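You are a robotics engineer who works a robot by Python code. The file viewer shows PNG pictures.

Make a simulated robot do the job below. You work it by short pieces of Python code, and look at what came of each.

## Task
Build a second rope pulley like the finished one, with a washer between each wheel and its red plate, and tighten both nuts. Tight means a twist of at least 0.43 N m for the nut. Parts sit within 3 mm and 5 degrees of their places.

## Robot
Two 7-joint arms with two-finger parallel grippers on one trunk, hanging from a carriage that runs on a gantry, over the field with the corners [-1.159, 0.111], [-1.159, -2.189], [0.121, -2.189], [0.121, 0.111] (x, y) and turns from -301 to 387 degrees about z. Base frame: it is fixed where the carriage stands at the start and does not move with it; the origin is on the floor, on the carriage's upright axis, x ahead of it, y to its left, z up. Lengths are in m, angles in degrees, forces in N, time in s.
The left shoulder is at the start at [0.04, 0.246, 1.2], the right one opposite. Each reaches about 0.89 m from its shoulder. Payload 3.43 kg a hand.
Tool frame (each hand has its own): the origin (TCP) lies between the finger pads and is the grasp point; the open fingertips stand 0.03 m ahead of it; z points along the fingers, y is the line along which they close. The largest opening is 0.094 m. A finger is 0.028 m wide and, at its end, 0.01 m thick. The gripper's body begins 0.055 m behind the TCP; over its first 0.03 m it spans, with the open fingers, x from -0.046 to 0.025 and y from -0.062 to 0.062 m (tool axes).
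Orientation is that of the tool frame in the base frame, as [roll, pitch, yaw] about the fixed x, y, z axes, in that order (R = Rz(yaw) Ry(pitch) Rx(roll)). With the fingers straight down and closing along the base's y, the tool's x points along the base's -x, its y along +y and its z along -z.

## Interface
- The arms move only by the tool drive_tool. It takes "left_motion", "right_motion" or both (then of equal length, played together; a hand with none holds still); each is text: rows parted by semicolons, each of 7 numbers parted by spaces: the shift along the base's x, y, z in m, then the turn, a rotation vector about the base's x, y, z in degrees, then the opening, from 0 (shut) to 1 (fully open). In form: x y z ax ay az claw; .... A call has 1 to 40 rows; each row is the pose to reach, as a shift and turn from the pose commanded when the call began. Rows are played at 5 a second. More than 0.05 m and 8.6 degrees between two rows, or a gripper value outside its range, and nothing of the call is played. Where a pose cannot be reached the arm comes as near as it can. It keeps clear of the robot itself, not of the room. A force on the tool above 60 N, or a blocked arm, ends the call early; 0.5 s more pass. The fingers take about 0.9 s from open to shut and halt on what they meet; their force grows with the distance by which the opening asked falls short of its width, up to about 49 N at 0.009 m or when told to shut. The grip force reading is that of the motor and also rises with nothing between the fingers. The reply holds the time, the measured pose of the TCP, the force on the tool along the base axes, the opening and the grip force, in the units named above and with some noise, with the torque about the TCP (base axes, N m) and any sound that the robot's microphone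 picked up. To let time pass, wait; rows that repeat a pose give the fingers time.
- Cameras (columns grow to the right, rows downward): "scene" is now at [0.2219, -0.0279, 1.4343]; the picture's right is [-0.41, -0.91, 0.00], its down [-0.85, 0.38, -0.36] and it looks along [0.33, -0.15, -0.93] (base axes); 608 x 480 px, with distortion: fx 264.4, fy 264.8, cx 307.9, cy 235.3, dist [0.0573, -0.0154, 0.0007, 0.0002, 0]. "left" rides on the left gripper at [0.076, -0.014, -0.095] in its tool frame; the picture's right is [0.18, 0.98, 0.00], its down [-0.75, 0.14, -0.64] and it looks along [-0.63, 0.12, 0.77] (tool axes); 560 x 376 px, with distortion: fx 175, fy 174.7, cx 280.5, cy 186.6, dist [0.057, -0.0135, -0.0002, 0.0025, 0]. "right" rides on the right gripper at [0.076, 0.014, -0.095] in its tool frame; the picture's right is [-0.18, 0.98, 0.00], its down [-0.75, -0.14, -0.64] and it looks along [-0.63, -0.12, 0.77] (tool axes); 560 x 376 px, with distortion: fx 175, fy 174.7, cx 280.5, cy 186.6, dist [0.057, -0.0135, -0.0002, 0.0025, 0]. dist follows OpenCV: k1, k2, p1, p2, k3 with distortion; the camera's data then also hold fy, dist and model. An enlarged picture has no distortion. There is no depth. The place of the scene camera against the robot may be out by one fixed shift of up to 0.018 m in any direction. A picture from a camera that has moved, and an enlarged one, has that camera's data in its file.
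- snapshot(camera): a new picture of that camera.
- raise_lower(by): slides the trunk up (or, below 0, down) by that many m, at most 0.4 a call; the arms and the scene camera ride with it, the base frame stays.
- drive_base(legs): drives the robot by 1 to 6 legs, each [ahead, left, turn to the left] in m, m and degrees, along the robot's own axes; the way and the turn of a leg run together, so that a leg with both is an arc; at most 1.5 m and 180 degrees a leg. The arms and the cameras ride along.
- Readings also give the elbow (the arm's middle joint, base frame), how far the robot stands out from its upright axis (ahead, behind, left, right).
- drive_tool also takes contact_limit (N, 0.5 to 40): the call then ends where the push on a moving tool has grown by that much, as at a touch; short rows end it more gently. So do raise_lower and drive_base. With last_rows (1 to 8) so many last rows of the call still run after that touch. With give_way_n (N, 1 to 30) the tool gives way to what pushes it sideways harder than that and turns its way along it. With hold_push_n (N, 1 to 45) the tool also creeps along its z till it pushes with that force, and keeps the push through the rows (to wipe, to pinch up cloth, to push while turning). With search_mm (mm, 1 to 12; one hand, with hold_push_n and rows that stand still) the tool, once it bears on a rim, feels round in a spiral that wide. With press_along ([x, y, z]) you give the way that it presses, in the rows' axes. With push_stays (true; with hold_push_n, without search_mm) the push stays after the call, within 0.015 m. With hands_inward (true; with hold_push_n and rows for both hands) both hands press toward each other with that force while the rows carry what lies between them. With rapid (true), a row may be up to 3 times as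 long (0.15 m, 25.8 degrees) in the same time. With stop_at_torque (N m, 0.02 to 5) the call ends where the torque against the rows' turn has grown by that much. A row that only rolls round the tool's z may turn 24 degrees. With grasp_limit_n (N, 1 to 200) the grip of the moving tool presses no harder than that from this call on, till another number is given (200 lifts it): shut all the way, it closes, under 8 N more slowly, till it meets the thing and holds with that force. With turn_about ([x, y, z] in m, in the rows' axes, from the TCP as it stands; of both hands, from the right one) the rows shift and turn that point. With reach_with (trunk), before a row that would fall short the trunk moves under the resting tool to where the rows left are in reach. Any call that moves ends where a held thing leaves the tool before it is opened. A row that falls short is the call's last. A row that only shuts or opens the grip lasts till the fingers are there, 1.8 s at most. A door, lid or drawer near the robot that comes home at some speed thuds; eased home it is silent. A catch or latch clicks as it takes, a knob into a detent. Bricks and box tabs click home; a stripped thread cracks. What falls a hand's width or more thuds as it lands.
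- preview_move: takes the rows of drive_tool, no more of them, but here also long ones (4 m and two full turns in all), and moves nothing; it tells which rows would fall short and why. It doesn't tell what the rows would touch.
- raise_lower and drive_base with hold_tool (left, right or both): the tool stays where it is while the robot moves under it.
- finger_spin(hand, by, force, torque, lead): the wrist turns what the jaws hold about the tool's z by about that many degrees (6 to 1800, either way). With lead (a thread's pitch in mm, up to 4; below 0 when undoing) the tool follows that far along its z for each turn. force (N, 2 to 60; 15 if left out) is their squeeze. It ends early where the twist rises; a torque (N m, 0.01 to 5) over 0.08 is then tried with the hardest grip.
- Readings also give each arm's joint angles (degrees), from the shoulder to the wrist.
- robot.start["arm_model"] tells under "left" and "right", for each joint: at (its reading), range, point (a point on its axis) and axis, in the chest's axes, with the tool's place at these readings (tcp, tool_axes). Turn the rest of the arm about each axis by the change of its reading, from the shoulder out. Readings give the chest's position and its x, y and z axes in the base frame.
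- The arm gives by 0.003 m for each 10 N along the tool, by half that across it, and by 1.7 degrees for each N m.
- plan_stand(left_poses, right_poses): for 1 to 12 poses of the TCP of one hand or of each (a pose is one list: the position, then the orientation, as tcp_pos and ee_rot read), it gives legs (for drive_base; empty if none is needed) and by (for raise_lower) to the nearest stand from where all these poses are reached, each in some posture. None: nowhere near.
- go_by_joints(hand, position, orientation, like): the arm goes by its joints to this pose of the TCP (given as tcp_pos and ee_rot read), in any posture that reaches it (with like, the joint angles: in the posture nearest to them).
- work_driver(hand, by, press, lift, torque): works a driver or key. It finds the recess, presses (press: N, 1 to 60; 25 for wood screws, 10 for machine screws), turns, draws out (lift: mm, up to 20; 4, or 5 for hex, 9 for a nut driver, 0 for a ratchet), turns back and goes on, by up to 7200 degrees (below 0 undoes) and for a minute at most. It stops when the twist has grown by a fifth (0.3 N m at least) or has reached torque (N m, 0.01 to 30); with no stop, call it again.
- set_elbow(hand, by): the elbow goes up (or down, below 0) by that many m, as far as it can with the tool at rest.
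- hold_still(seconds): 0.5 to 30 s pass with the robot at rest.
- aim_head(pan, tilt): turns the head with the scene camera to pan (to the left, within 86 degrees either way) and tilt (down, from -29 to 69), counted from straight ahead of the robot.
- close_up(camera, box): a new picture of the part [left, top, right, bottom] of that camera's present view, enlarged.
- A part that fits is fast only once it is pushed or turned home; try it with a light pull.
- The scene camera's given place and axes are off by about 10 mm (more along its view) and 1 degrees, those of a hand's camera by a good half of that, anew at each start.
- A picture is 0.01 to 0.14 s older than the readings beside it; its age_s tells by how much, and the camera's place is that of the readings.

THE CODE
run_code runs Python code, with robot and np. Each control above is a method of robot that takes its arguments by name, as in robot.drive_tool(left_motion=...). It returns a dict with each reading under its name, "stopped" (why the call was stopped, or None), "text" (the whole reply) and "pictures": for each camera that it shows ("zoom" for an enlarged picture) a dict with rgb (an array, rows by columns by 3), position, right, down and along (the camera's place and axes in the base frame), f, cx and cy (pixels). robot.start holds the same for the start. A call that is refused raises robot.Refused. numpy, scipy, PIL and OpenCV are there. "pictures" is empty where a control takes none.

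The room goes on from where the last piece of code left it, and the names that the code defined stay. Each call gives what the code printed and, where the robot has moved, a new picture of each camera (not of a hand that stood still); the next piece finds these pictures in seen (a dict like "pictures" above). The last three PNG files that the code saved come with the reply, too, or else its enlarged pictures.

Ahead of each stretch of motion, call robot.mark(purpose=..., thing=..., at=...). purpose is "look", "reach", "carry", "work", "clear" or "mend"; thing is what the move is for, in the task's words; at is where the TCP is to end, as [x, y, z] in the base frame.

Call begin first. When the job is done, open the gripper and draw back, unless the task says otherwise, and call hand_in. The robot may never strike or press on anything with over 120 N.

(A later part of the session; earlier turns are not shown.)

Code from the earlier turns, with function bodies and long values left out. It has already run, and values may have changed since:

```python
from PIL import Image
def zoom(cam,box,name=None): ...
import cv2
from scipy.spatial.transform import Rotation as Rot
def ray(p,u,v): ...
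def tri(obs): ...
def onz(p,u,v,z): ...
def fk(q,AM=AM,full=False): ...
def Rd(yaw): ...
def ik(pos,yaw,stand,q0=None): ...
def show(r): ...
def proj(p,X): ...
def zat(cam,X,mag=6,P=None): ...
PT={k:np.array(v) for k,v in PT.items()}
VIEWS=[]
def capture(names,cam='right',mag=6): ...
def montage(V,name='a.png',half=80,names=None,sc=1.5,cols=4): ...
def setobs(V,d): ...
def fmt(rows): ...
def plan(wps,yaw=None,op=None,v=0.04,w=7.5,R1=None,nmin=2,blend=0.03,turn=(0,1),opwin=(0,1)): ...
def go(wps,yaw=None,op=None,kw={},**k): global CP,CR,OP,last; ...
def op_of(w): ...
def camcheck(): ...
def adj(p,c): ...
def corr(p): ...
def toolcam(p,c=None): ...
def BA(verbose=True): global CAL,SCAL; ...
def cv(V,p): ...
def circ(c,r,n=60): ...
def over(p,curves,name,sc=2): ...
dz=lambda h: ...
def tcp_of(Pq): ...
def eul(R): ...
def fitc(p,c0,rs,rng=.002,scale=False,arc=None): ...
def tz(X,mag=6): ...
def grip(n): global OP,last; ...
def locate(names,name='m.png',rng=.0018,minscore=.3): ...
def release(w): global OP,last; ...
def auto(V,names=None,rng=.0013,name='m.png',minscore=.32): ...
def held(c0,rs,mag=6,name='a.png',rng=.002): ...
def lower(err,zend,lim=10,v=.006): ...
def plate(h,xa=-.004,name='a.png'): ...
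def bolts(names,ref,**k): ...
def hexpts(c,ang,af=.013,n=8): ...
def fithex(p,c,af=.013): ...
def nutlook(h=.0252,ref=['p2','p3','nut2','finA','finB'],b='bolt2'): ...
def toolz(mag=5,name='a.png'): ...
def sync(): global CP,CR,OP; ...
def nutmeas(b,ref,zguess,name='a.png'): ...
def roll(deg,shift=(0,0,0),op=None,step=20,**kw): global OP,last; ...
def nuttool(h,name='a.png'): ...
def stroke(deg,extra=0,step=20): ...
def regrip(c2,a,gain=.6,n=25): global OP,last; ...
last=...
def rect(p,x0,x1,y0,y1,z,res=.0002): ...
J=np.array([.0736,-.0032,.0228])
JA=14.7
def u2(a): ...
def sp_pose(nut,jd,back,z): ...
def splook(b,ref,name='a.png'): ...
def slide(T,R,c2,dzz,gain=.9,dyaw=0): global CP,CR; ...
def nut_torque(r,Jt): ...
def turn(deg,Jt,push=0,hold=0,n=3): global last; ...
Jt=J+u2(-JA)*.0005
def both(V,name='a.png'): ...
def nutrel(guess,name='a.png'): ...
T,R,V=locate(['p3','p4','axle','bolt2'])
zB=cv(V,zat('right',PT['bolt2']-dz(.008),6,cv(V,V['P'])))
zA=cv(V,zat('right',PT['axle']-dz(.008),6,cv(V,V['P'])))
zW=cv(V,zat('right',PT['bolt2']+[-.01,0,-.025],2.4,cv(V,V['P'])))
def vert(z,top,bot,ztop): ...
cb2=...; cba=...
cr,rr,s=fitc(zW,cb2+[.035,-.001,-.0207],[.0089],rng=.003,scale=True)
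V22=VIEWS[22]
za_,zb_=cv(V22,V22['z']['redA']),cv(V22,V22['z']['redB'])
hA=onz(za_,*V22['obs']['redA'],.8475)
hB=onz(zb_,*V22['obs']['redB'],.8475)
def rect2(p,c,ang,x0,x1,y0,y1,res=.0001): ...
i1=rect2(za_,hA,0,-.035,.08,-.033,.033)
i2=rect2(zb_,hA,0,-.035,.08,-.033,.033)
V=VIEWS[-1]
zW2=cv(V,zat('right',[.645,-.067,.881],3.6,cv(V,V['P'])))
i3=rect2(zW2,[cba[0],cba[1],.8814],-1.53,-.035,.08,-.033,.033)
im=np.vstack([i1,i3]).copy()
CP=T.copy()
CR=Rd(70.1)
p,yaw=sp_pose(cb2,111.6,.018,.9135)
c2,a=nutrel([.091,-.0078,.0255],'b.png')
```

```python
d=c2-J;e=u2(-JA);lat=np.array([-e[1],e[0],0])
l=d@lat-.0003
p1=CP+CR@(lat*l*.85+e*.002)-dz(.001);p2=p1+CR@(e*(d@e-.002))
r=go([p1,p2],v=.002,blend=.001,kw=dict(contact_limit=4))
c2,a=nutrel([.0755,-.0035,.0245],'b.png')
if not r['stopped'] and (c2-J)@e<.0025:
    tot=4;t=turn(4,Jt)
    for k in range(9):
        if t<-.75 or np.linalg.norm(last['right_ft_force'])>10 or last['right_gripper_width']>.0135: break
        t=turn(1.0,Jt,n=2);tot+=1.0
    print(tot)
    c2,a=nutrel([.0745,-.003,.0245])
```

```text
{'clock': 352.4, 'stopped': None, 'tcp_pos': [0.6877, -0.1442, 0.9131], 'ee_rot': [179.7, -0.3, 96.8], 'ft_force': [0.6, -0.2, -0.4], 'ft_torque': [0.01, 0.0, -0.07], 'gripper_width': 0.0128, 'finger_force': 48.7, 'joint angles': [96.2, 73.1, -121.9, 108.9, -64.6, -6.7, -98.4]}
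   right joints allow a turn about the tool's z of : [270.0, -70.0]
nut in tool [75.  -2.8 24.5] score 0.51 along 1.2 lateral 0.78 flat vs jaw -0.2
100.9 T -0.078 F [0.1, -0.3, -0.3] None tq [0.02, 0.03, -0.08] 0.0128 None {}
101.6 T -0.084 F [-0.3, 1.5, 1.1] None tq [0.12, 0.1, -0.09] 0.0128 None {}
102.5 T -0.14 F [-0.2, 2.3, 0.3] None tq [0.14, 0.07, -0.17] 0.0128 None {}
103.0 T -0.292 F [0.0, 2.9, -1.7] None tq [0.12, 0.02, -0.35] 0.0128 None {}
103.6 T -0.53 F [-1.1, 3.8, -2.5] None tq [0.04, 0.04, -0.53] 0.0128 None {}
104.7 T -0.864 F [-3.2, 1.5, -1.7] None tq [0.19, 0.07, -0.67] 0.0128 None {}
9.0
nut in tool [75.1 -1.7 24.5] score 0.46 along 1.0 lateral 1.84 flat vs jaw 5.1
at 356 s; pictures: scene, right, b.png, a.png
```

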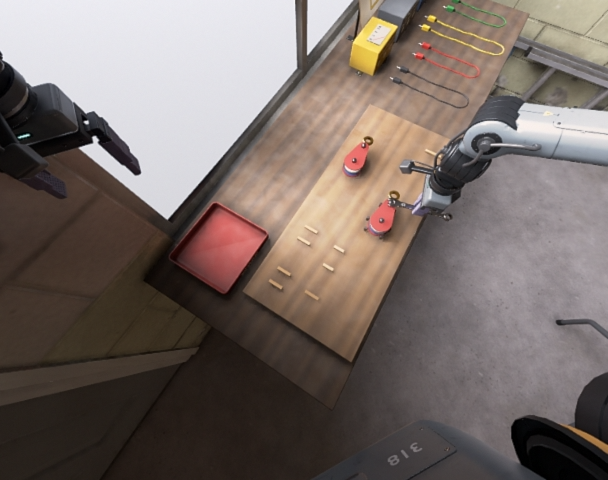

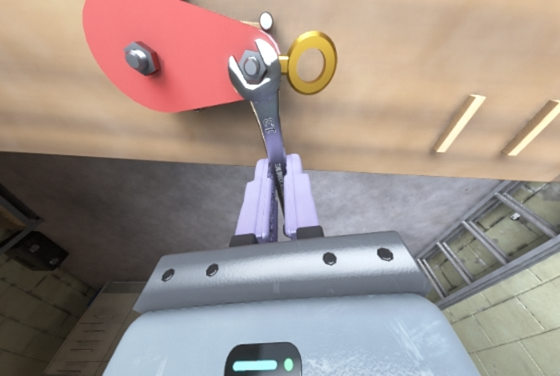

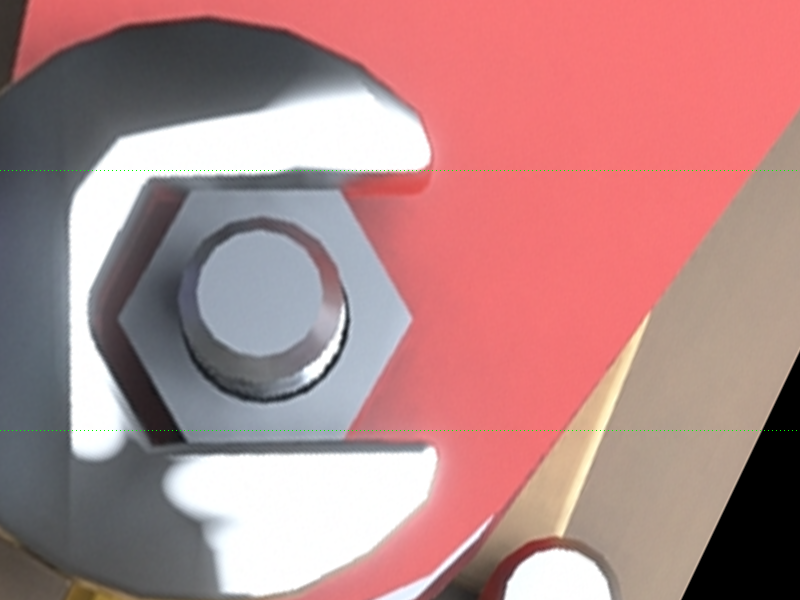

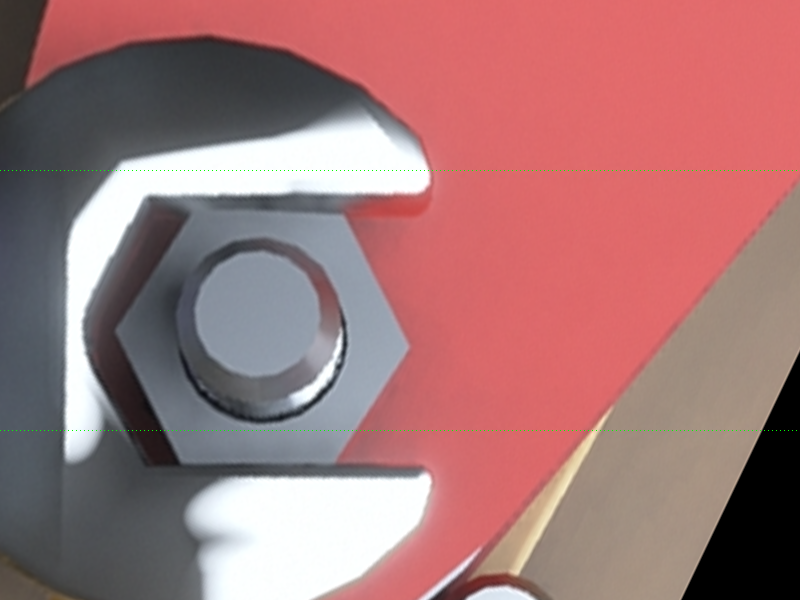

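```python
for k in range(3):
    if t<-1.25 or np.linalg.norm(last['right_ft_force'])>10 or last['right_gripper_width']>.0138: break
    t=turn(1.0,Jt,n=2);tot+=1.0
print(tot)
c2,a=nutrel([.075,-.001,.0245])
V=capture([]);VIEWS.pop();o=both(V,'b.png')
```

```text
105.7 T -0.856 F [-3.8, 3.5, -0.8] None tq [0.2, 0.05, -0.67] 0.0128 None {}
106.4 T -0.786 F [-3.2, 4.5, -2.6] None tq [0.04, 0.17, -0.67] 0.0129 None {}
107.5 T -0.873 F [-4.2, 3.5, -1.2] None tq [0.08, 0.14, -0.67] 0.0129 None {}
12.0
nut in tool [75.  -1.7 24.5] score 0.47 along 1.0 lateral 1.83 flat vs jaw 3.8
view 46 []
bolt2 [ 0.6761 -0.0695  0.8879] 28.5 0.49
axle [ 0.6144 -0.0689  0.8887] 57.8 0.44
pulley -0.6 rel 29.1 58.4
at 358 s; pictures: scene, right, a.png, b.png
```

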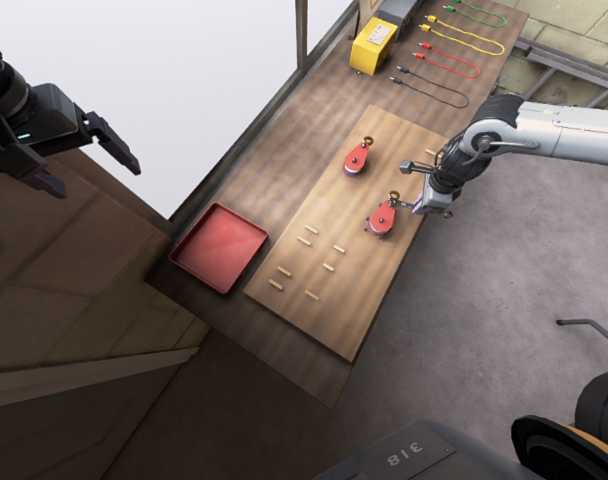

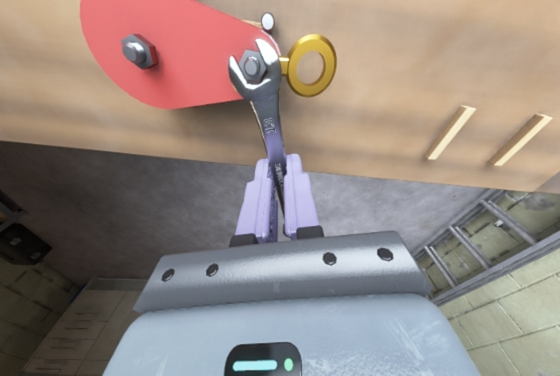

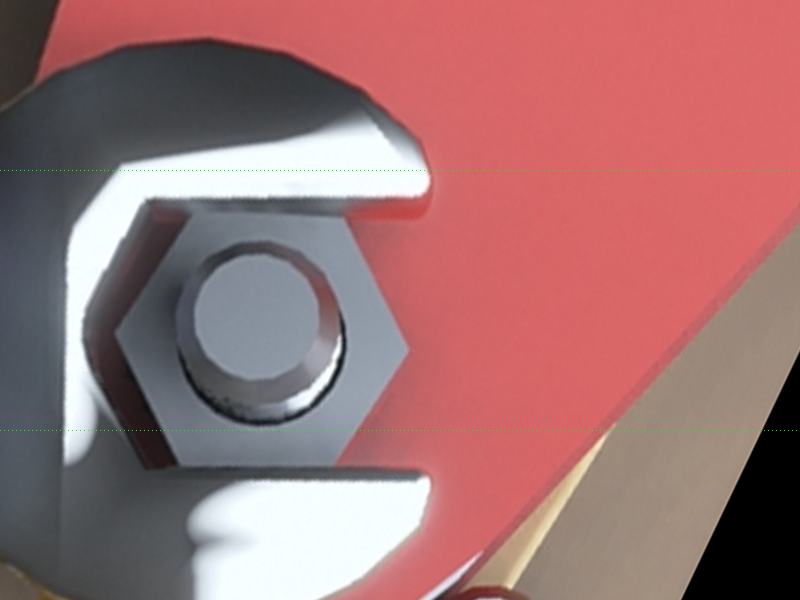

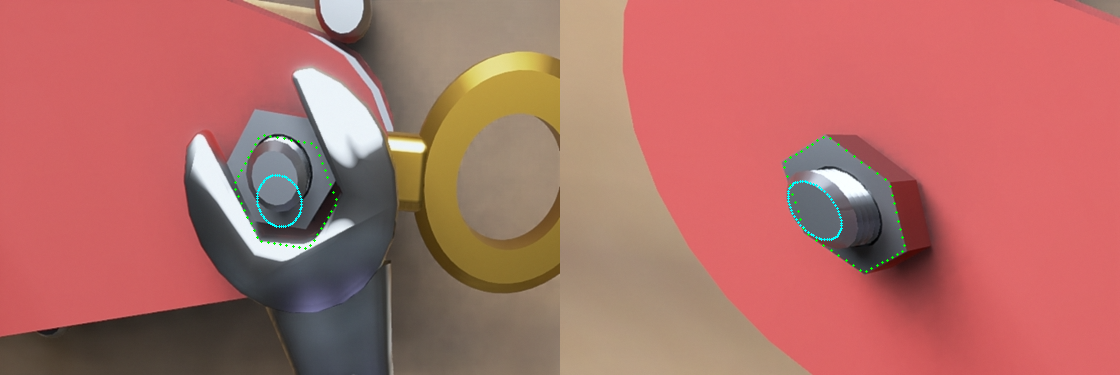

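```python
Jt2=np.array([.075,-.0022,.0228])
for k in range(4):
    t=turn(3.5,Jt2,n=3,push=.0002);tot+=3.5
    if t>-.25 or np.linalg.norm(last['right_ft_force'])>10 or last['right_gripper_width']>.0138: break
print(tot)
c2,a=nutrel([.075,-.002,.0245])
```

```text
111.1 T -0.822 F [-4.9, 0.6, 0.1] None tq [0.2, 0.09, -0.5] 0.0129 None {}
114.8 T -0.832 F [-4.2, 0.6, 0.7] None tq [0.11, 0.06, -0.57] 0.0129 None {}
118.2 T -0.691 F [-2.9, 1.8, 0.1] None tq [0.01, 0.13, -0.57] 0.0129 None {}
121.8 T -0.663 F [-3.4, 2.4, -2.7] None tq [-0.01, -0.02, -0.55] 0.0129 None {}
26.0
nut in tool [75.  -1.8 24.5] score 0.44 along 1.0 lateral 1.71 flat vs jaw 3.5
at 362 s; pictures: scene, right, a.png
```

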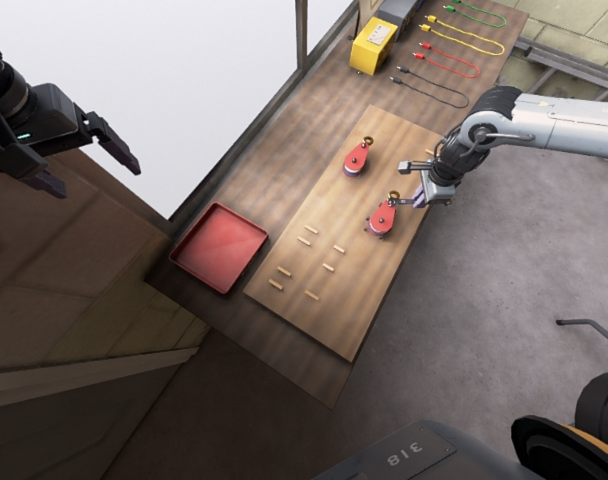

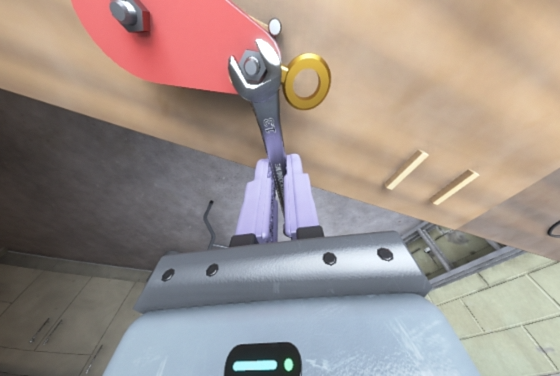

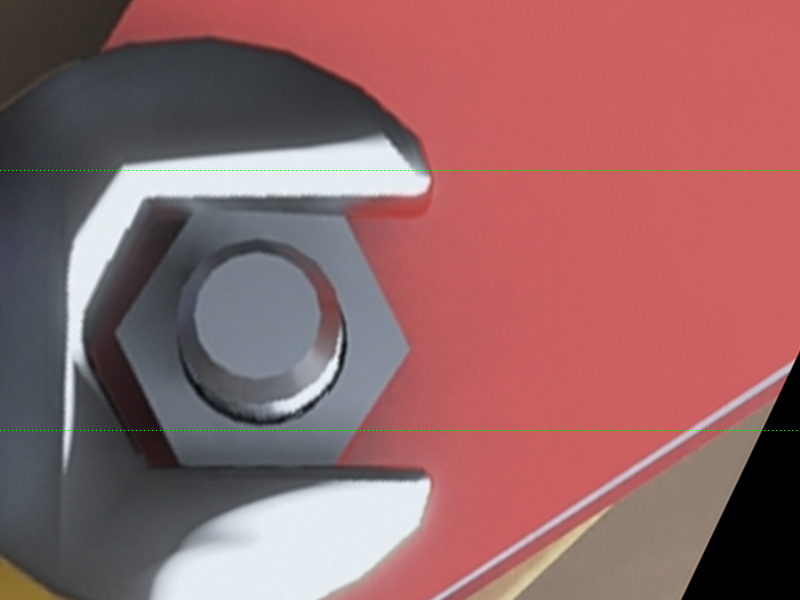

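```python
for k in range(5):
    t=turn(7,Jt2,n=4,push=.0003);tot+=7
    if t>-.33 or np.linalg.norm(last['right_ft_force'])>10 or last['right_gripper_width']>.0138: break
print(tot,last['right_joint angles'])
c2,a=nutrel([.075,-.002,.0245])
```

```text
129.0 T -0.565 F [-0.6, 1.0, 0.2] None tq [0.02, 0.15, -0.58] 0.0128 None {}
135.6 T -0.523 F [-0.9, 1.5, -2.9] None tq [-0.01, -0.03, -0.56] 0.0128 None {}
143.3 T -0.421 F [-0.4, 1.4, 0.6] None tq [-0.02, 0.05, -0.49] 0.0128 None {}
150.3 T -0.314 F [1.4, 0.7, -0.3] None tq [-0.03, 0.01, -0.41] 0.0128 None {}
54.0 [96.5, 64.7, -122.9, 94.1, -62.6, 0.9, -156.7]
nut in tool [73.1 -4.  24.5] score 0.51 along -0.3 lateral -0.89 flat vs jaw -0.6
at 366 s; pictures: scene, right, a.png
```

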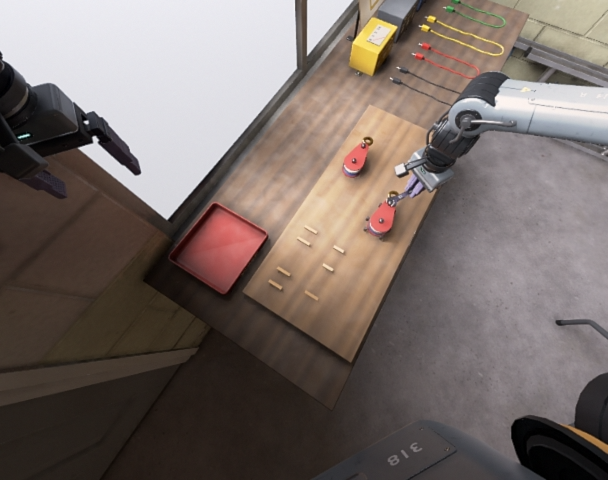

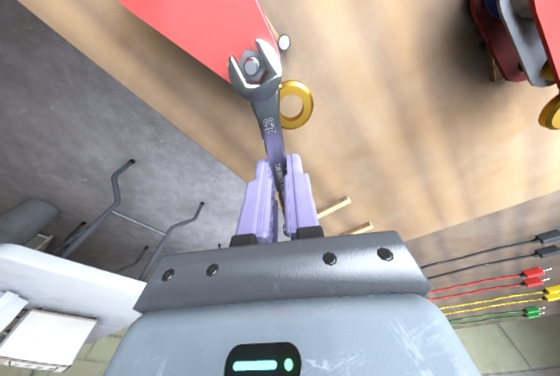

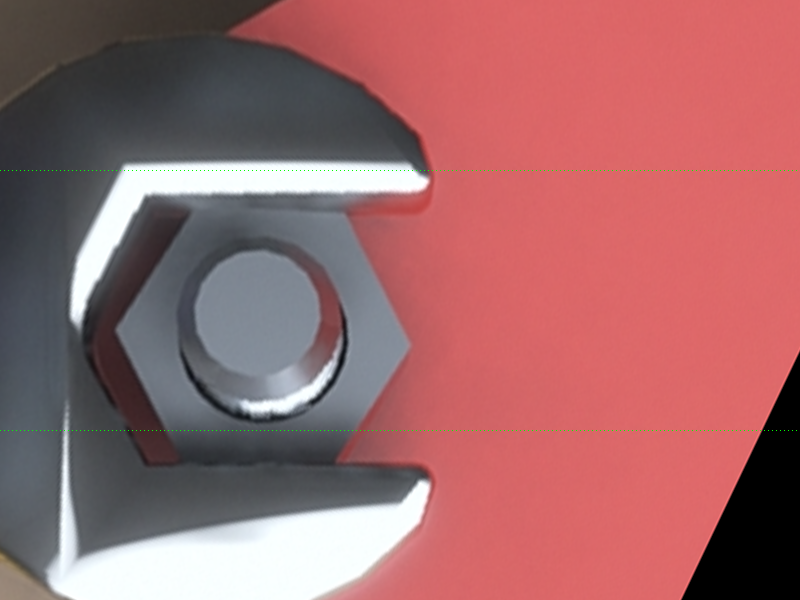

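```python
t=turn(6,Jt2,n=3)
t=turn(-5.2,Jt2,n=3,push=-.0005)
c2,a=nutrel([.076,-.003,.0245],'b.png')
assert abs(t)<.15
sync();OP=0
robot.mark(purpose='mend',thing='spanner',at=[.893,-.1075,.872])
jd=last['right_ee_rot'][2]+JA
go([CP-u2(jd)*.022+dz(.002)],v=.005,kw=dict(contact_limit=5))
assert not last['stopped']
go([CP-u2(jd)*.015+dz(.03),[.893,-.1075,.945],[.893,-.1075,.885]],yaw=-.8,turn=(.12,.85),blend=.02,w=8.5)
P=robot.snapshot(camera='right')['pictures']['right'];print(tcp_of(corr(P))[0])
im=rect(corr(zoom('right',[110,20,440,242])),.80,1.0,-.14,-.075,.8445);Image.fromarray(im).save('a.png')
```

```text
156.3 T -0.335 F [1.9, 0.6, 0.3] None tq [0.0, -0.02, -0.43] 0.0128 None {}
151.5 T -0.019 F [1.4, 1.4, 0.7] None tq [0.03, -0.06, -0.16] 0.0128 None {}
nut in tool [74.3 -2.2 24.5] score 0.4 along 0.5 lateral 1.13 flat vs jaw 0.1
{'clock': 369.7, 'stopped': None, 'tcp_pos': [0.7633, -0.1059, 0.9147], 'ee_rot': [179.9, -0.2, 151.9], 'ft_force': [-0.7, 0.0, -0.3], 'ft_torque': [0.02, -0.01, -0.02], 'gripper_width': 0.0128, 'finger_force': 48.4, 'joint angles': [96.3, 64.3, -122.7, 89.8, -63.0, 2.9, -161.8]}
   right joints allow a turn about the tool's z of : [340.0, -10.0]
{'clock': 376.9, 'stopped': None, 'tcp_pos': [0.8949, -0.1061, 0.884], 'ee_rot': [179.7, 0.0, -0.7], 'ft_force': [0.2, 0.1, -0.4], 'ft_torque': [-0.03, -0.01, -0.03], 'gripper_width': 0.0128, 'finger_force': 48.9, 'joint angles': [78.6, 49.2, -106.1, 41.3, -67.7, 12.8, -38.7]}
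   right joints allow a turn about the tool's z of : [230.0, -150.0]
[ 0.8957 -0.1068  0.8843]
at 377 s; pictures: scene, right, b.png, a.png
```

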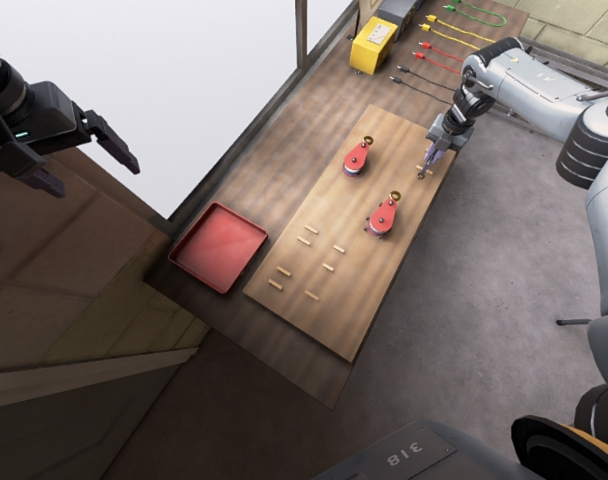

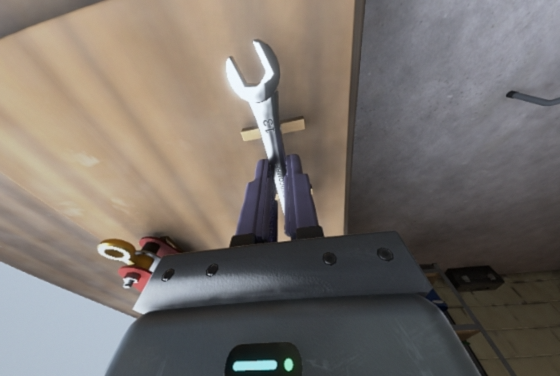

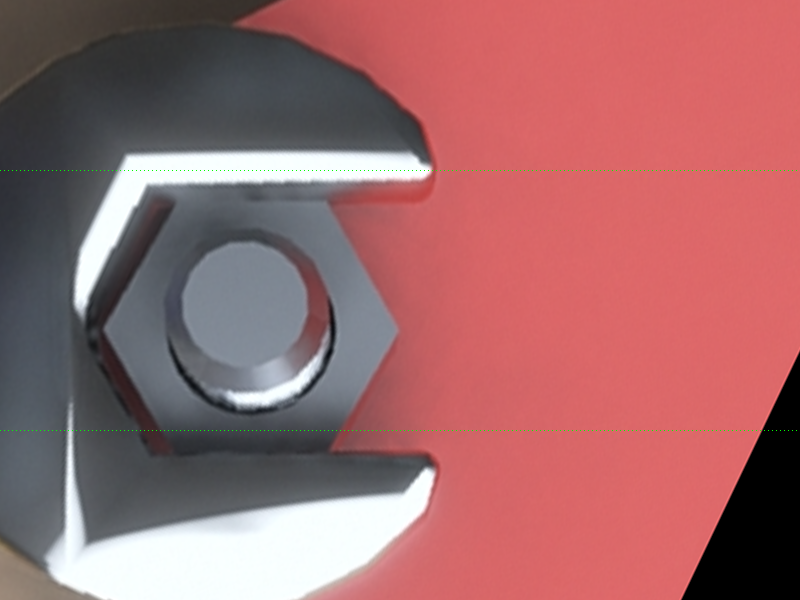

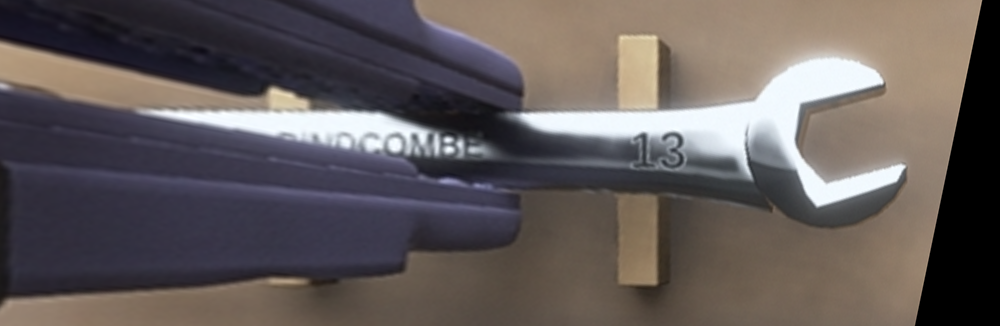

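```python
CP=np.array([.895,-.1066,.8843])
go([[.893,-.1075,.879],[.893,-.1075,.8705]],v=.003,blend=.002,kw=dict(contact_limit=3))
release(.028);CP[:2]=[.893,-.1075]
robot.mark(purpose='mend',thing='nut',at=[.676,-.067,.913])
go([[.893,-.1075,.94],[.676,-.067,.96],[.676,-.067,.935]],yaw=-133.8,op=op_of(.024),turn=(.1,.92),blend=.02,w=8.5)
PT['bolt2']=np.array([.676,-.067,.8952]);PT['axle']=np.array([.616,-.0675,.8952])
T,R,V=bolts(['axle','bolt2'],['p2','p3'],rng=.0025)
T,R,cn,a=nutmeas('bolt2',['p2','p3'],.888)
```

```text
{'clock': 378.8, 'stopped': "stopped in row 7 (right hand): the force on the tool changed by as much as was asked; the commanded pose now lies on the row's line, as far along as the tool got", 'tcp_pos': [0.8916, -0.109, 0.874], 'ee_rot': [179.7, 0.0, -0.7], 'ft_force': [0.2, 0.0, 0.9], 'ft_torque': [0.01, 0.03, 0.01], 'gripper_width': 0.0127, 'finger_force': 49.2, 'joint angles': [77.2, 49.3, -105.7, 41.7, -66.5, 12.5, -38.2]}
   right joints allow a turn about the tool's z of : [230.0, -150.0]
   stopped in row 7 (right hand) : the force on the tool changed by as much as was asked; the commanded pose now lies on the row's line, as far along as the tool got
{'clock': 379.6, 'stopped': None, 'tcp_pos': [0.8916, -0.109, 0.8739], 'ee_rot': [179.6, -0.1, -0.8], 'ft_force': [1.1, -1.0, 0.8], 'ft_torque': [0.01, 0.0, -0.01], 'gripper_width': 0.0278, 'finger_force': 0.1, 'joint angles': [77.2, 49.3, -105.8, 41.7, -66.5, 12.6, -38.3]}
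   left_mean force : [-0.16, 0.08, -0.08]
   right_mean force : [0.08, 0.11, -0.31]
   right joints allow a turn about the tool's z of : [230.0, -150.0]
{'clock': 385.3, 'stopped': None, 'tcp_pos': [0.6744, -0.0688, 0.9333], 'ee_rot': [-179.9, -0.3, -133.4], 'ft_force': [-0.2, 1.0, 0.4], 'ft_torque': [0.02, 0.02, 0.05], 'gripper_width': 0.025, 'finger_force': 0.0, 'joint angles': [85.0, 63.3, -101.9, 103.3, -74.7, -5.7, 137.6]}
   right joints allow a turn about the tool's z of : [30.0, -310.0]
view 46 ['p2', 'p3']
p2 [-1.3  0.8] [3.55] 0.73  | p3 [-1.   0.7] [3.54] 0.44  | 
res {'p2': 0.9, 'p3': 0.7} TCP [ 0.6738 -0.0683  0.9342] [-179.92   -0.19 -133.38] CP [ 0.676 -0.067  0.935]
view 47 ['axle', 'bolt2']
axle [-0.1 -0.4] [3.04] 0.63  | bolt2 [ 0.5 -0.8] [3.05] 0.61  | 
axle [ 0.6159 -0.0678  0.8952]
bolt2 [ 0.6765 -0.0678  0.8952]
view 47 ['p2', 'p3']
p2 [-1.3  0.8] [3.56] 0.74  | p3 [-1.   0.7] [3.55] 0.44  | 
res {'p2': 0.9, 'p3': 0.7} TCP [ 0.6738 -0.0683  0.9342] [-179.92   -0.19 -133.38] CP [ 0.676 -0.067  0.935]
bolt [ 0.6765 -0.0678  0.8952] 0.61 nut top [ 0.6765 -0.0678  0.8878] hex 15.6 0.55 nut in tool [-0.0024 -0.0016  0.0465] hand yaw -133.38
at 385 s; pictures: scene, right, n.png, m.png, a.png
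```

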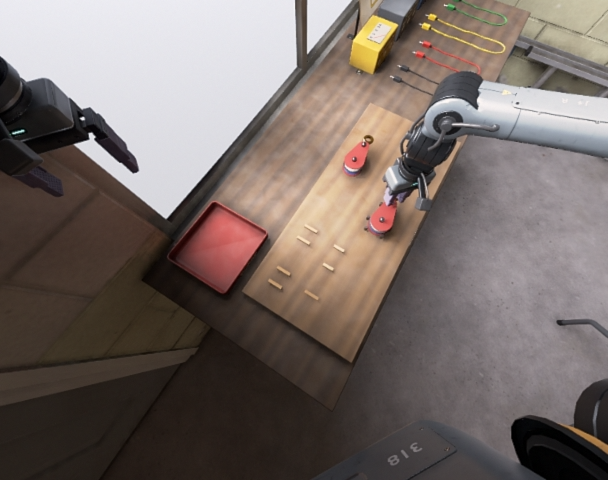

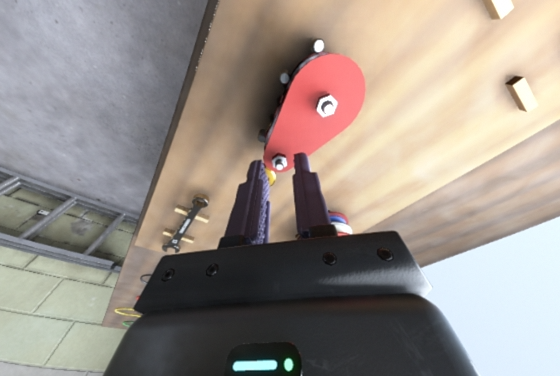

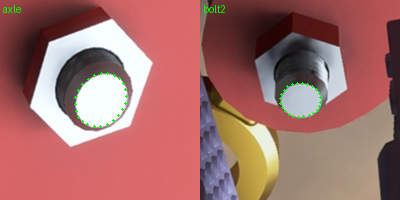

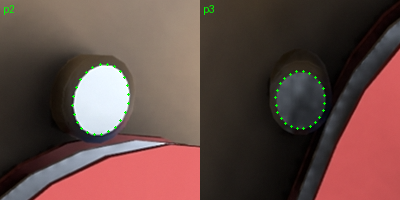

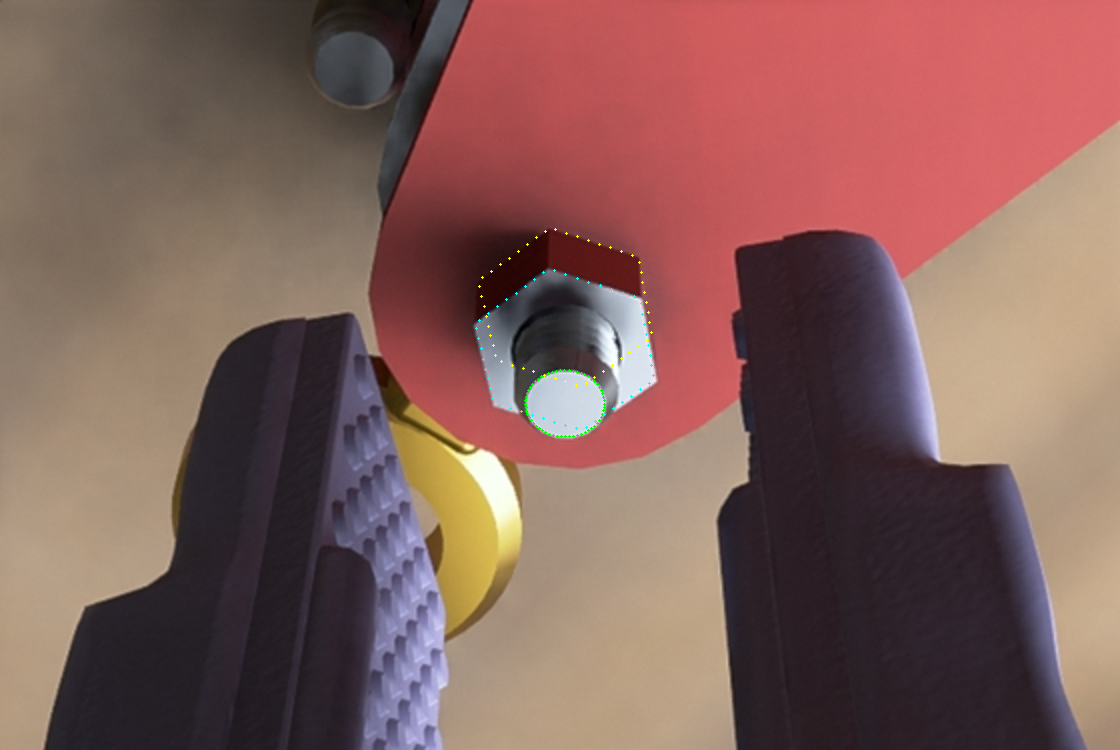

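```python
CP=(T*.8+CP*.2);CR=Rot.from_euler('xyz',[-179.95,-.2,-133.4],degrees=True).as_matrix()
go([[cn[0],cn[1],.928],[cn[0],cn[1],.913]],yaw=-134.4,v=.006,blend=.004,kw=dict(contact_limit=5))
c2,a,h=nuttool(.0073)
regrip(c2,a,gain=.4,n=200)
last=robot.drive_tool(right_motion=fmt([[0,0,0,0,0,5*i,0] for i in range(1,7)]));show(last)
assert last['right_gripper_width']<.0128
r=roll(210,shift=(0,0,.00075),step=20)
release(.022);c2,a,h=nuttool(.0066,'b.png')
```

```text
{'clock': 387.1, 'stopped': "stopped in row 5 (right hand): the force on the tool changed by as much as was asked; the commanded pose now lies on the row's line, as far along as the tool got", 'tcp_pos': [0.6761, -0.0694, 0.9137], 'ee_rot': [179.8, 0.2, -134.5], 'ft_force': [-1.0, -0.2, 0.5], 'ft_torque': [-0.01, 0.0, 0.05], 'gripper_width': 0.0249, 'finger_force': 0.1, 'joint angles': [82.5, 63.1, -102.3, 101.8, -71.7, -7.1, 137.1]}
   right joints allow a turn about the tool's z of : [30.0, -320.0]
   stopped in row 5 (right hand) : the force on the tool changed by as much as was asked; the commanded pose now lies on the row's line, as far along as the tool got
nut(tool,z=25) [ 0.1   0.25 25.  ] hex 29.5 0.56 protrusion 7.39 0.61
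{'clock': 388.4, 'stopped': None, 'tcp_pos': [0.676, -0.0691, 0.9138], 'ee_rot': [179.8, 0.2, -134.5], 'ft_force': [0.1, 1.2, 0.8], 'ft_torque': [-0.04, 0.06, 0.01], 'gripper_width': 0.012, 'finger_force': 48.6, 'joint angles': [82.5, 63.0, -102.3, 101.8, -71.7, -7.1, 137.1]}
   right joints allow a turn about the tool's z of : [30.0, -310.0]
{'clock': 389.9, 'stopped': None, 'tcp_pos': [0.6759, -0.0692, 0.9139], 'ee_rot': [179.9, 0.4, -104.2], 'ft_force': [1.4, 1.8, 2.3], 'ft_torque': [0.04, 0.13, -0.06], 'gripper_width': 0.012, 'finger_force': 49.4, 'joint angles': [83.2, 63.0, -103.3, 101.9, -71.3, -6.9, 107.0]}
   right joints allow a turn about the tool's z of : [60.0, -280.0]
{'clock': 392.5, 'stopped': None, 'tcp_pos': [0.6761, -0.0684, 0.914], 'ee_rot': [179.8, 0.0, 105.8], 'ft_force': [1.9, 2.4, -0.7], 'ft_torque': [0.02, 0.02, -0.03], 'gripper_width': 0.012, 'finger_force': 49.0, 'joint angles': [97.6, 60.0, -123.2, 103.3, -63.2, -2.4, -99.4]}
   right joints allow a turn about the tool's z of : [270.0, -70.0]
{'clock': 393.3, 'stopped': None, 'tcp_pos': [0.676, -0.0686, 0.914], 'ee_rot': [179.8, 0.0, 105.8], 'ft_force': [0.0, -0.4, -0.5], 'ft_torque': [0.01, 0.0, 0.0], 'gripper_width': 0.0223, 'finger_force': 0.0, 'joint angles': [97.6, 60.0, -123.2, 103.3, -63.2, -2.3, -99.4]}
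   left_mean force : [0.0, -0.25, 0.38]
   right_mean force : [0.76, 0.45, -0.34]
   right joints allow a turn about the tool's z of : [270.0, -70.0]
nut(tool,z=25) [ 0.05  0.05 25.  ] hex 29.6 0.33 protrusion 6.44 0.34
at 393 s; pictures: scene, right, a.png, b.png
```

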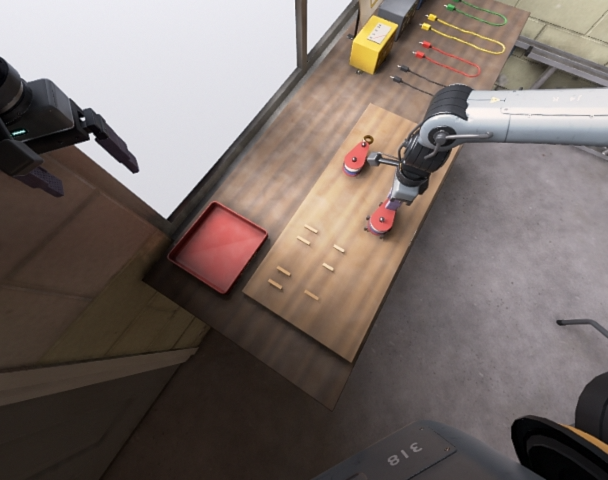

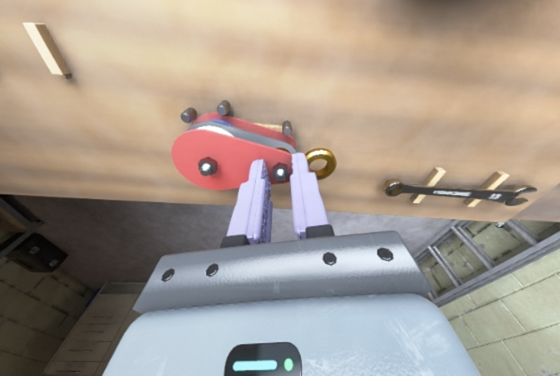

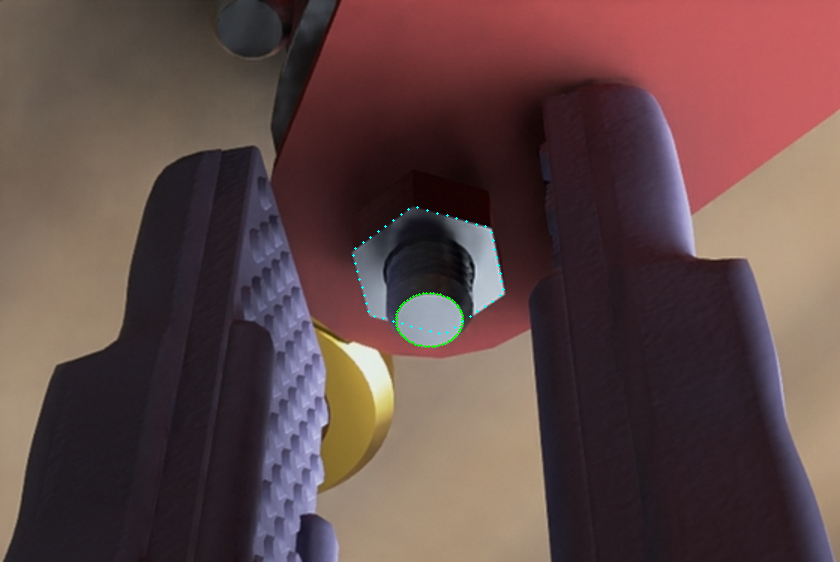

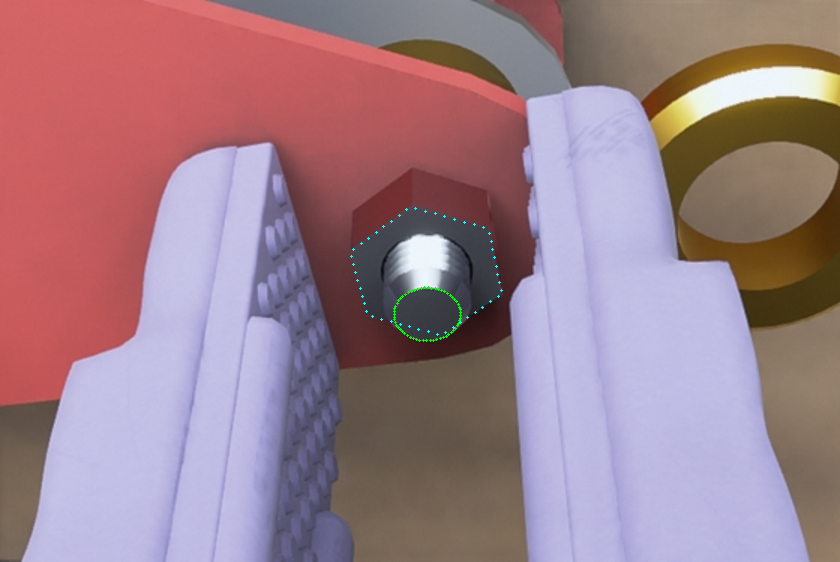

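```python
rem=1221
for k in range(5):
    roll(-240);c2,a,h=nuttool(h)
    regrip(c2+[.0003,0,0],a,gain=.4,n=25)
    assert last['right_gripper_width']<.0132
    r=roll(240,shift=(0,0,.00083),step=20);rem-=240
    if np.linalg.norm(r['right_ft_force'])>10: break
    release(.022);h0=h;c2,a,h=nuttool(h-.0008,'b.png');print('rem',rem)
    if h0-h<.0005: print('free');break
```

```text
_rot': [-179.9, 0.1, -134.3], 'ft_force': [0.1, 0.5, -0.9], 'ft_torque': [-0.03, -0.01, 0.0], 'gripper_width': 0.0223, 'finger_force': 0.0, 'joint angles': [81.7, 62.9, -100.9, 101.7, -72.7, -7.5, 137.2]}
   right joints allow a turn about the tool's z of : [30.0, -310.0]
nut(tool,z=25) [-0.96 -0.2  25.  ] hex 31.0 0.55 protrusion 6.58 0.61
{'clock': 397.2, 'stopped': None, 'tcp_pos': [0.677, -0.0677, 0.9135], 'ee_rot': [179.9, 0.1, -135.3], 'ft_force': [0.1, 0.8, 0.4], 'ft_torque': [0.02, 0.01, 0.03], 'gripper_width': 0.0124, 'finger_force': 23.0, 'joint angles': [81.6, 63.0, -100.8, 101.7, -72.7, -7.5, 137.9]}
   right joints allow a turn about the tool's z of : [30.0, -320.0]
{'clock': 400.1, 'stopped': None, 'tcp_pos': [0.6767, -0.0686, 0.9146], 'ee_rot': [180.0, 0.1, 104.9], 'ft_force': [-0.5, 0.3, -0.2], 'ft_torque': [-0.02, 0.0, 0.0], 'gripper_width': 0.0124, 'finger_force': 22.6, 'joint angles': [96.8, 60.0, -121.8, 103.0, -64.2, -2.3, -98.7]}
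   right joints allow a turn about the tool's z of : [270.0, -80.0]
{'clock': 400.8, 'stopped': None, 'tcp_pos': [0.6767, -0.0687, 0.9146], 'ee_rot': [180.0, 0.1, 104.9], 'ft_force': [0.6, 0.8, 0.1], 'ft_torque': [0.01, 0.03, -0.01], 'gripper_width': 0.0225, 'finger_force': 0.2, 'joint angles': [96.8, 60.0, -121.7, 103.0, -64.2, -2.3, -98.7]}
   left_mean force : [0.13, 0.08, 0.06]
   right_mean force : [-0.24, 0.11, 0.5]
   right joints allow a turn about the tool's z of : [270.0, -80.0]
nut(tool,z=25) [-0.92 -0.2  25.  ] hex 30.4 0.34 protrusion 5.74 0.34
rem 981
{'clock': 403.8, 'stopped': None, 'tcp_pos': [0.6769, -0.0688, 0.915], 'ee_rot': [179.9, 0.1, -135.2], 'ft_force': [0.0, -0.5, 1.0], 'ft_torque': [-0.03, -0.02, 0.01], 'gripper_width': 0.0225, 'finger_force': 0.1, 'joint angles': [81.1, 63.1, -100.0, 101.6, -73.0, -7.4, 137.6]}
   right joints allow a turn about the tool's z of : [30.0, -320.0]
nut(tool,z=25) [-0.27 -0.04 25.  ] hex 30.4 0.61 protrusion 5.65 0.59
{'clock': 404.7, 'stopped': None, 'tcp_pos': [0.6771, -0.0686, 0.9151], 'ee_rot': [179.8, 0.1, -135.7], 'ft_force': [1.1, -0.8, 1.2], 'ft_torque': [0.0, -0.01, -0.02], 'gripper_width': 0.0124, 'finger_force': 23.4, 'joint angles': [81.0, 63.1, -99.9, 101.5, -73.1, -7.5, 138.1]}
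   right joints allow a turn about the tool's z of : [30.0, -320.0]
{'clock': 407.6, 'stopped': None, 'tcp_pos': [0.6778, -0.0674, 0.9168], 'ee_rot': [180.0, 0.3, 104.6], 'ft_force': [-1.2, 0.0, 3.2], 'ft_torque': [0.0, 0.03, -0.01], 'gripper_width': 0.0123, 'finger_force': 22.4, 'joint angles': [96.4, 60.1, -121.0, 102.9, -64.7, -2.5, -98.4]}
   right joints allow a turn about the tool's z of : [270.0, -80.0]
{'clock': 408.3, 'stopped': None, 'tcp_pos': [0.6771, -0.0674, 0.914], 'ee_rot': [180.0, 0.3, 104.7], 'ft_force': [0.6, 0.2, 0.0], 'ft_torque': [0.02, 0.0, 0.02], 'gripper_width': 0.0224, 'finger_force': 0.1, 'joint angles': [96.3, 60.1, -121.1, 102.8, -64.6, -2.6, -98.6]}
   left_mean force : [0.01, -0.16, 0.18]
   right_mean force : [-0.31, -0.2, 1.36]
   right joints allow a turn about the tool's z of : [270.0, -80.0]
nut(tool,z=25) [-0.79 -0.34 25.  ] hex 29.4 0.33 protrusion 4.99 0.33
rem 741
{'clock': 411.2, 'stopped': None, 'tcp_pos': [0.6755, -0.0675, 0.9152], 'ee_rot': [180.0, -0.1, -135.7], 'ft_force': [0.5, -0.1, 0.1], 'ft_torque': [-0.03, -0.01, -0.02], 'gripper_width': 0.0224, 'finger_force': 0.1, 'joint angles': [81.9, 63.0, -100.8, 101.8, -72.9, -7.3, 138.5]}
   right joints allow a turn about the tool's z of : [30.0, -320.0]
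nut(tool,z=25) [-1.76 -1.1  25.  ] hex 29.9 0.58 protrusion 4.85 0.5
{'clock': 412.1, 'stopped': None, 'tcp_pos': [0.6758, -0.0689, 0.9144], 'ee_rot': [180.0, 0.0, -135.4], 'ft_force': [0.7, 0.3, -0.1], 'ft_torque': [-0.02, -0.01, 0.0], 'gripper_width': 0.0125, 'finger_force': 23.1, 'joint angles': [81.9, 63.0, -100.8, 101.7, -73.0, -7.2, 138.1]}
   right joints allow a turn about the tool's z of : [30.0, -320.0]
{'clock': 415.1, 'stopped': None, 'tcp_pos': [0.6767, -0.0679, 0.9159], 'ee_rot': [-180.0, -0.2, 104.5], 'ft_force': [-0.8, 1.8, 0.3], 'ft_torque': [0.01, 0.02, -0.01], 'gripper_width': 0.0124, 'finger_force': 22.7, 'joint angles': [97.0, 60.3, -121.8, 103.1, -64.0, -2.3, -98.5]}
   right joints allow a turn about the tool's z of : [270.0, -80.0]
{'clock': 415.9, 'stopped': None, 'tcp_pos': [0.6788, -0.0662, 0.9159], 'ee_rot': [179.8, 0.1, 104.5], 'ft_force': [-0.3, -1.2, -0.9], 'ft_torque': [0.02, 0.01, 0.02], 'gripper_width': 0.0223, 'finger_force': 0.1, 'joint angles': [96.9, 60.0, -121.8, 102.8, -64.1, -2.3, -98.4]}
   left_mean force : [0.28, 0.07, 0.2]
   right_mean force : [-0.55, 0.64, 0.26]
   right joints allow a turn about the tool's z of : [270.0, -80.0]
nut(tool,z=25) [-1.5  -1.26 25.  ] hex 30.0 0.33 protrusion 4.11 0.32
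rem 501
{'clock': 418.8, 'stopped': None, 'tcp_pos': [0.6771, -0.0684, 0.9151], 'ee_rot': [179.9, 0.1, -135.6], 'ft_force': [0.3, -0.8, 0.0], 'ft_torque': [-0.02, 0.01, -0.03], 'gripper_width': 0.0223, 'finger_force': 0.0, 'joint angles': [80.1, 63.2, -98.8, 101.5, -73.4, -7.8, 137.8]}
   right joints allow a turn about the tool's z of : [30.0, -320.0]
nut(tool,z=25) [-0.92  0.38 25.  ] hex 29.6 0.6 protrusion 4.02 0.48
{'clock': 419.8, 'stopped': None, 'tcp_pos': [0.6769, -0.068, 0.9151], 'ee_rot': [179.8, 0.3, -135.4], 'ft_force': [-0.1, 0.1, -0.5], 'ft_torque': [0.0, 0.01, -0.02], 'gripper_width': 0.0125, 'finger_force': 23.8, 'joint angles': [80.1, 63.2, -98.8, 101.5, -73.3, -7.8, 137.5]}
   right joints allow a turn about the tool's z of : [30.0, -320.0]
{'clock': 422.7, 'stopped': None, 'tcp_pos': [0.6771, -0.0676, 0.9156], 'ee_rot': [179.8, 0.1, 104.8], 'ft_force': [0.4, 0.7, 0.5], 'ft_torque': [0.01, 0.0, 0.02], 'gripper_width': 0.0124, 'finger_force': 23.4, 'joint angles': [96.2, 60.4, -120.4, 103.1, -65.1, -2.7, -98.7]}
   right joints allow a turn about the tool's z of : [270.0, -80.0]
{'clock': 423.4, 'stopped': None, 'tcp_pos': [0.6771, -0.0676, 0.9155], 'ee_rot': [179.7, 0.2, 105.0], 'ft_force': [0.0, 0.4, -0.6], 'ft_torque': [0.0, -0.01, 0.01], 'gripper_width': 0.022, 'finger_force': 0.1, 'joint angles': [96.2, 60.3, -120.4, 103.1, -65.1, -2.7, -98.8]}
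   left_mean force : [0.07, -0.13, -0.22]
   right_mean force : [-0.38, -0.17, 0.3]
   right joints allow a turn about the tool's z of : [270.0, -80.0]
nut(tool,z=25) [-0.85 -0.23 25.  ] hex 30.2 0.34 protrusion 3.27 0.32
rem 261
{'clock': 426.3, 'stopped': None, 'tcp_pos': [0.6773, -0.0679, 0.9156], 'ee_rot': [180.0, 0.2, -135.0], 'ft_force': [0.4, -0.9, -0.1], 'ft_torque': [0.02, -0.01, -0.04], 'gripper_width': 0.022, 'finger_force': 0.0, 'joint angles': [81.1, 63.1, -99.9, 101.7, -73.2, -7.6, 137.6]}
   right joints allow a turn about the tool's z of : [30.0, -320.0]
nut(tool,z=25) [-1.29  0.31 25.  ] hex 30.5 0.6 protrusion 3.13 0.48
{'clock': 427.4, 'stopped': None, 'tcp_pos': [0.6776, -0.0676, 0.9157], 'ee_rot': [-180.0, 0.2, -135.6], 'ft_force': [-0.3, 1.0, -0.1], 'ft_torque': [0.02, 0.0, 0.03], 'gripper_width': 0.0126, 'finger_force': 22.4, 'joint angles': [81.1, 63.1, -99.8, 101.6, -73.2, -7.6, 138.2]}
   right joints allow a turn about the tool's z of : [30.0, -320.0]
{'clock': 430.3, 'stopped': None, 'tcp_pos': [0.6783, -0.0677, 0.9168], 'ee_rot': [179.8, 0.1, 104.6], 'ft_force': [-0.3, 0.2, 0.9], 'ft_torque': [0.06, 0.06, 0.0], 'gripper_width': 0.0126, 'finger_force': 22.5, 'joint angles': [96.7, 60.2, -121.0, 103.1, -64.8, -2.5, -98.5]}
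   right joints allow a turn about the tool's z of : [270.0, -80.0]
{'clock': 431.0, 'stopped': None, 'tcp_pos': [0.6783, -0.0677, 0.9168], 'ee_rot': [179.8, 0.2, 104.4], 'ft_force': [-0.4, -0.7, -1.1], 'ft_torque': [0.02, 0.03, 0.02], 'gripper_width': 0.0222, 'finger_force': 0.1, 'joint angles': [96.6, 60.3, -120.9, 103.0, -64.8, -2.5, -98.3]}
   left_mean force : [-0.14, 0.2, -0.07]
   right_mean force : [0.04, -0.06, -0.13]
   right joints allow a turn about the tool's z of : [270.0, -80.0]
nut(tool,z=25) [-0.8  -0.23 25.  ] hex 29.6 0.35 protrusion 2.4 0.31
rem 21
at 431 s; pictures: scene, right, a.png, b.png
```

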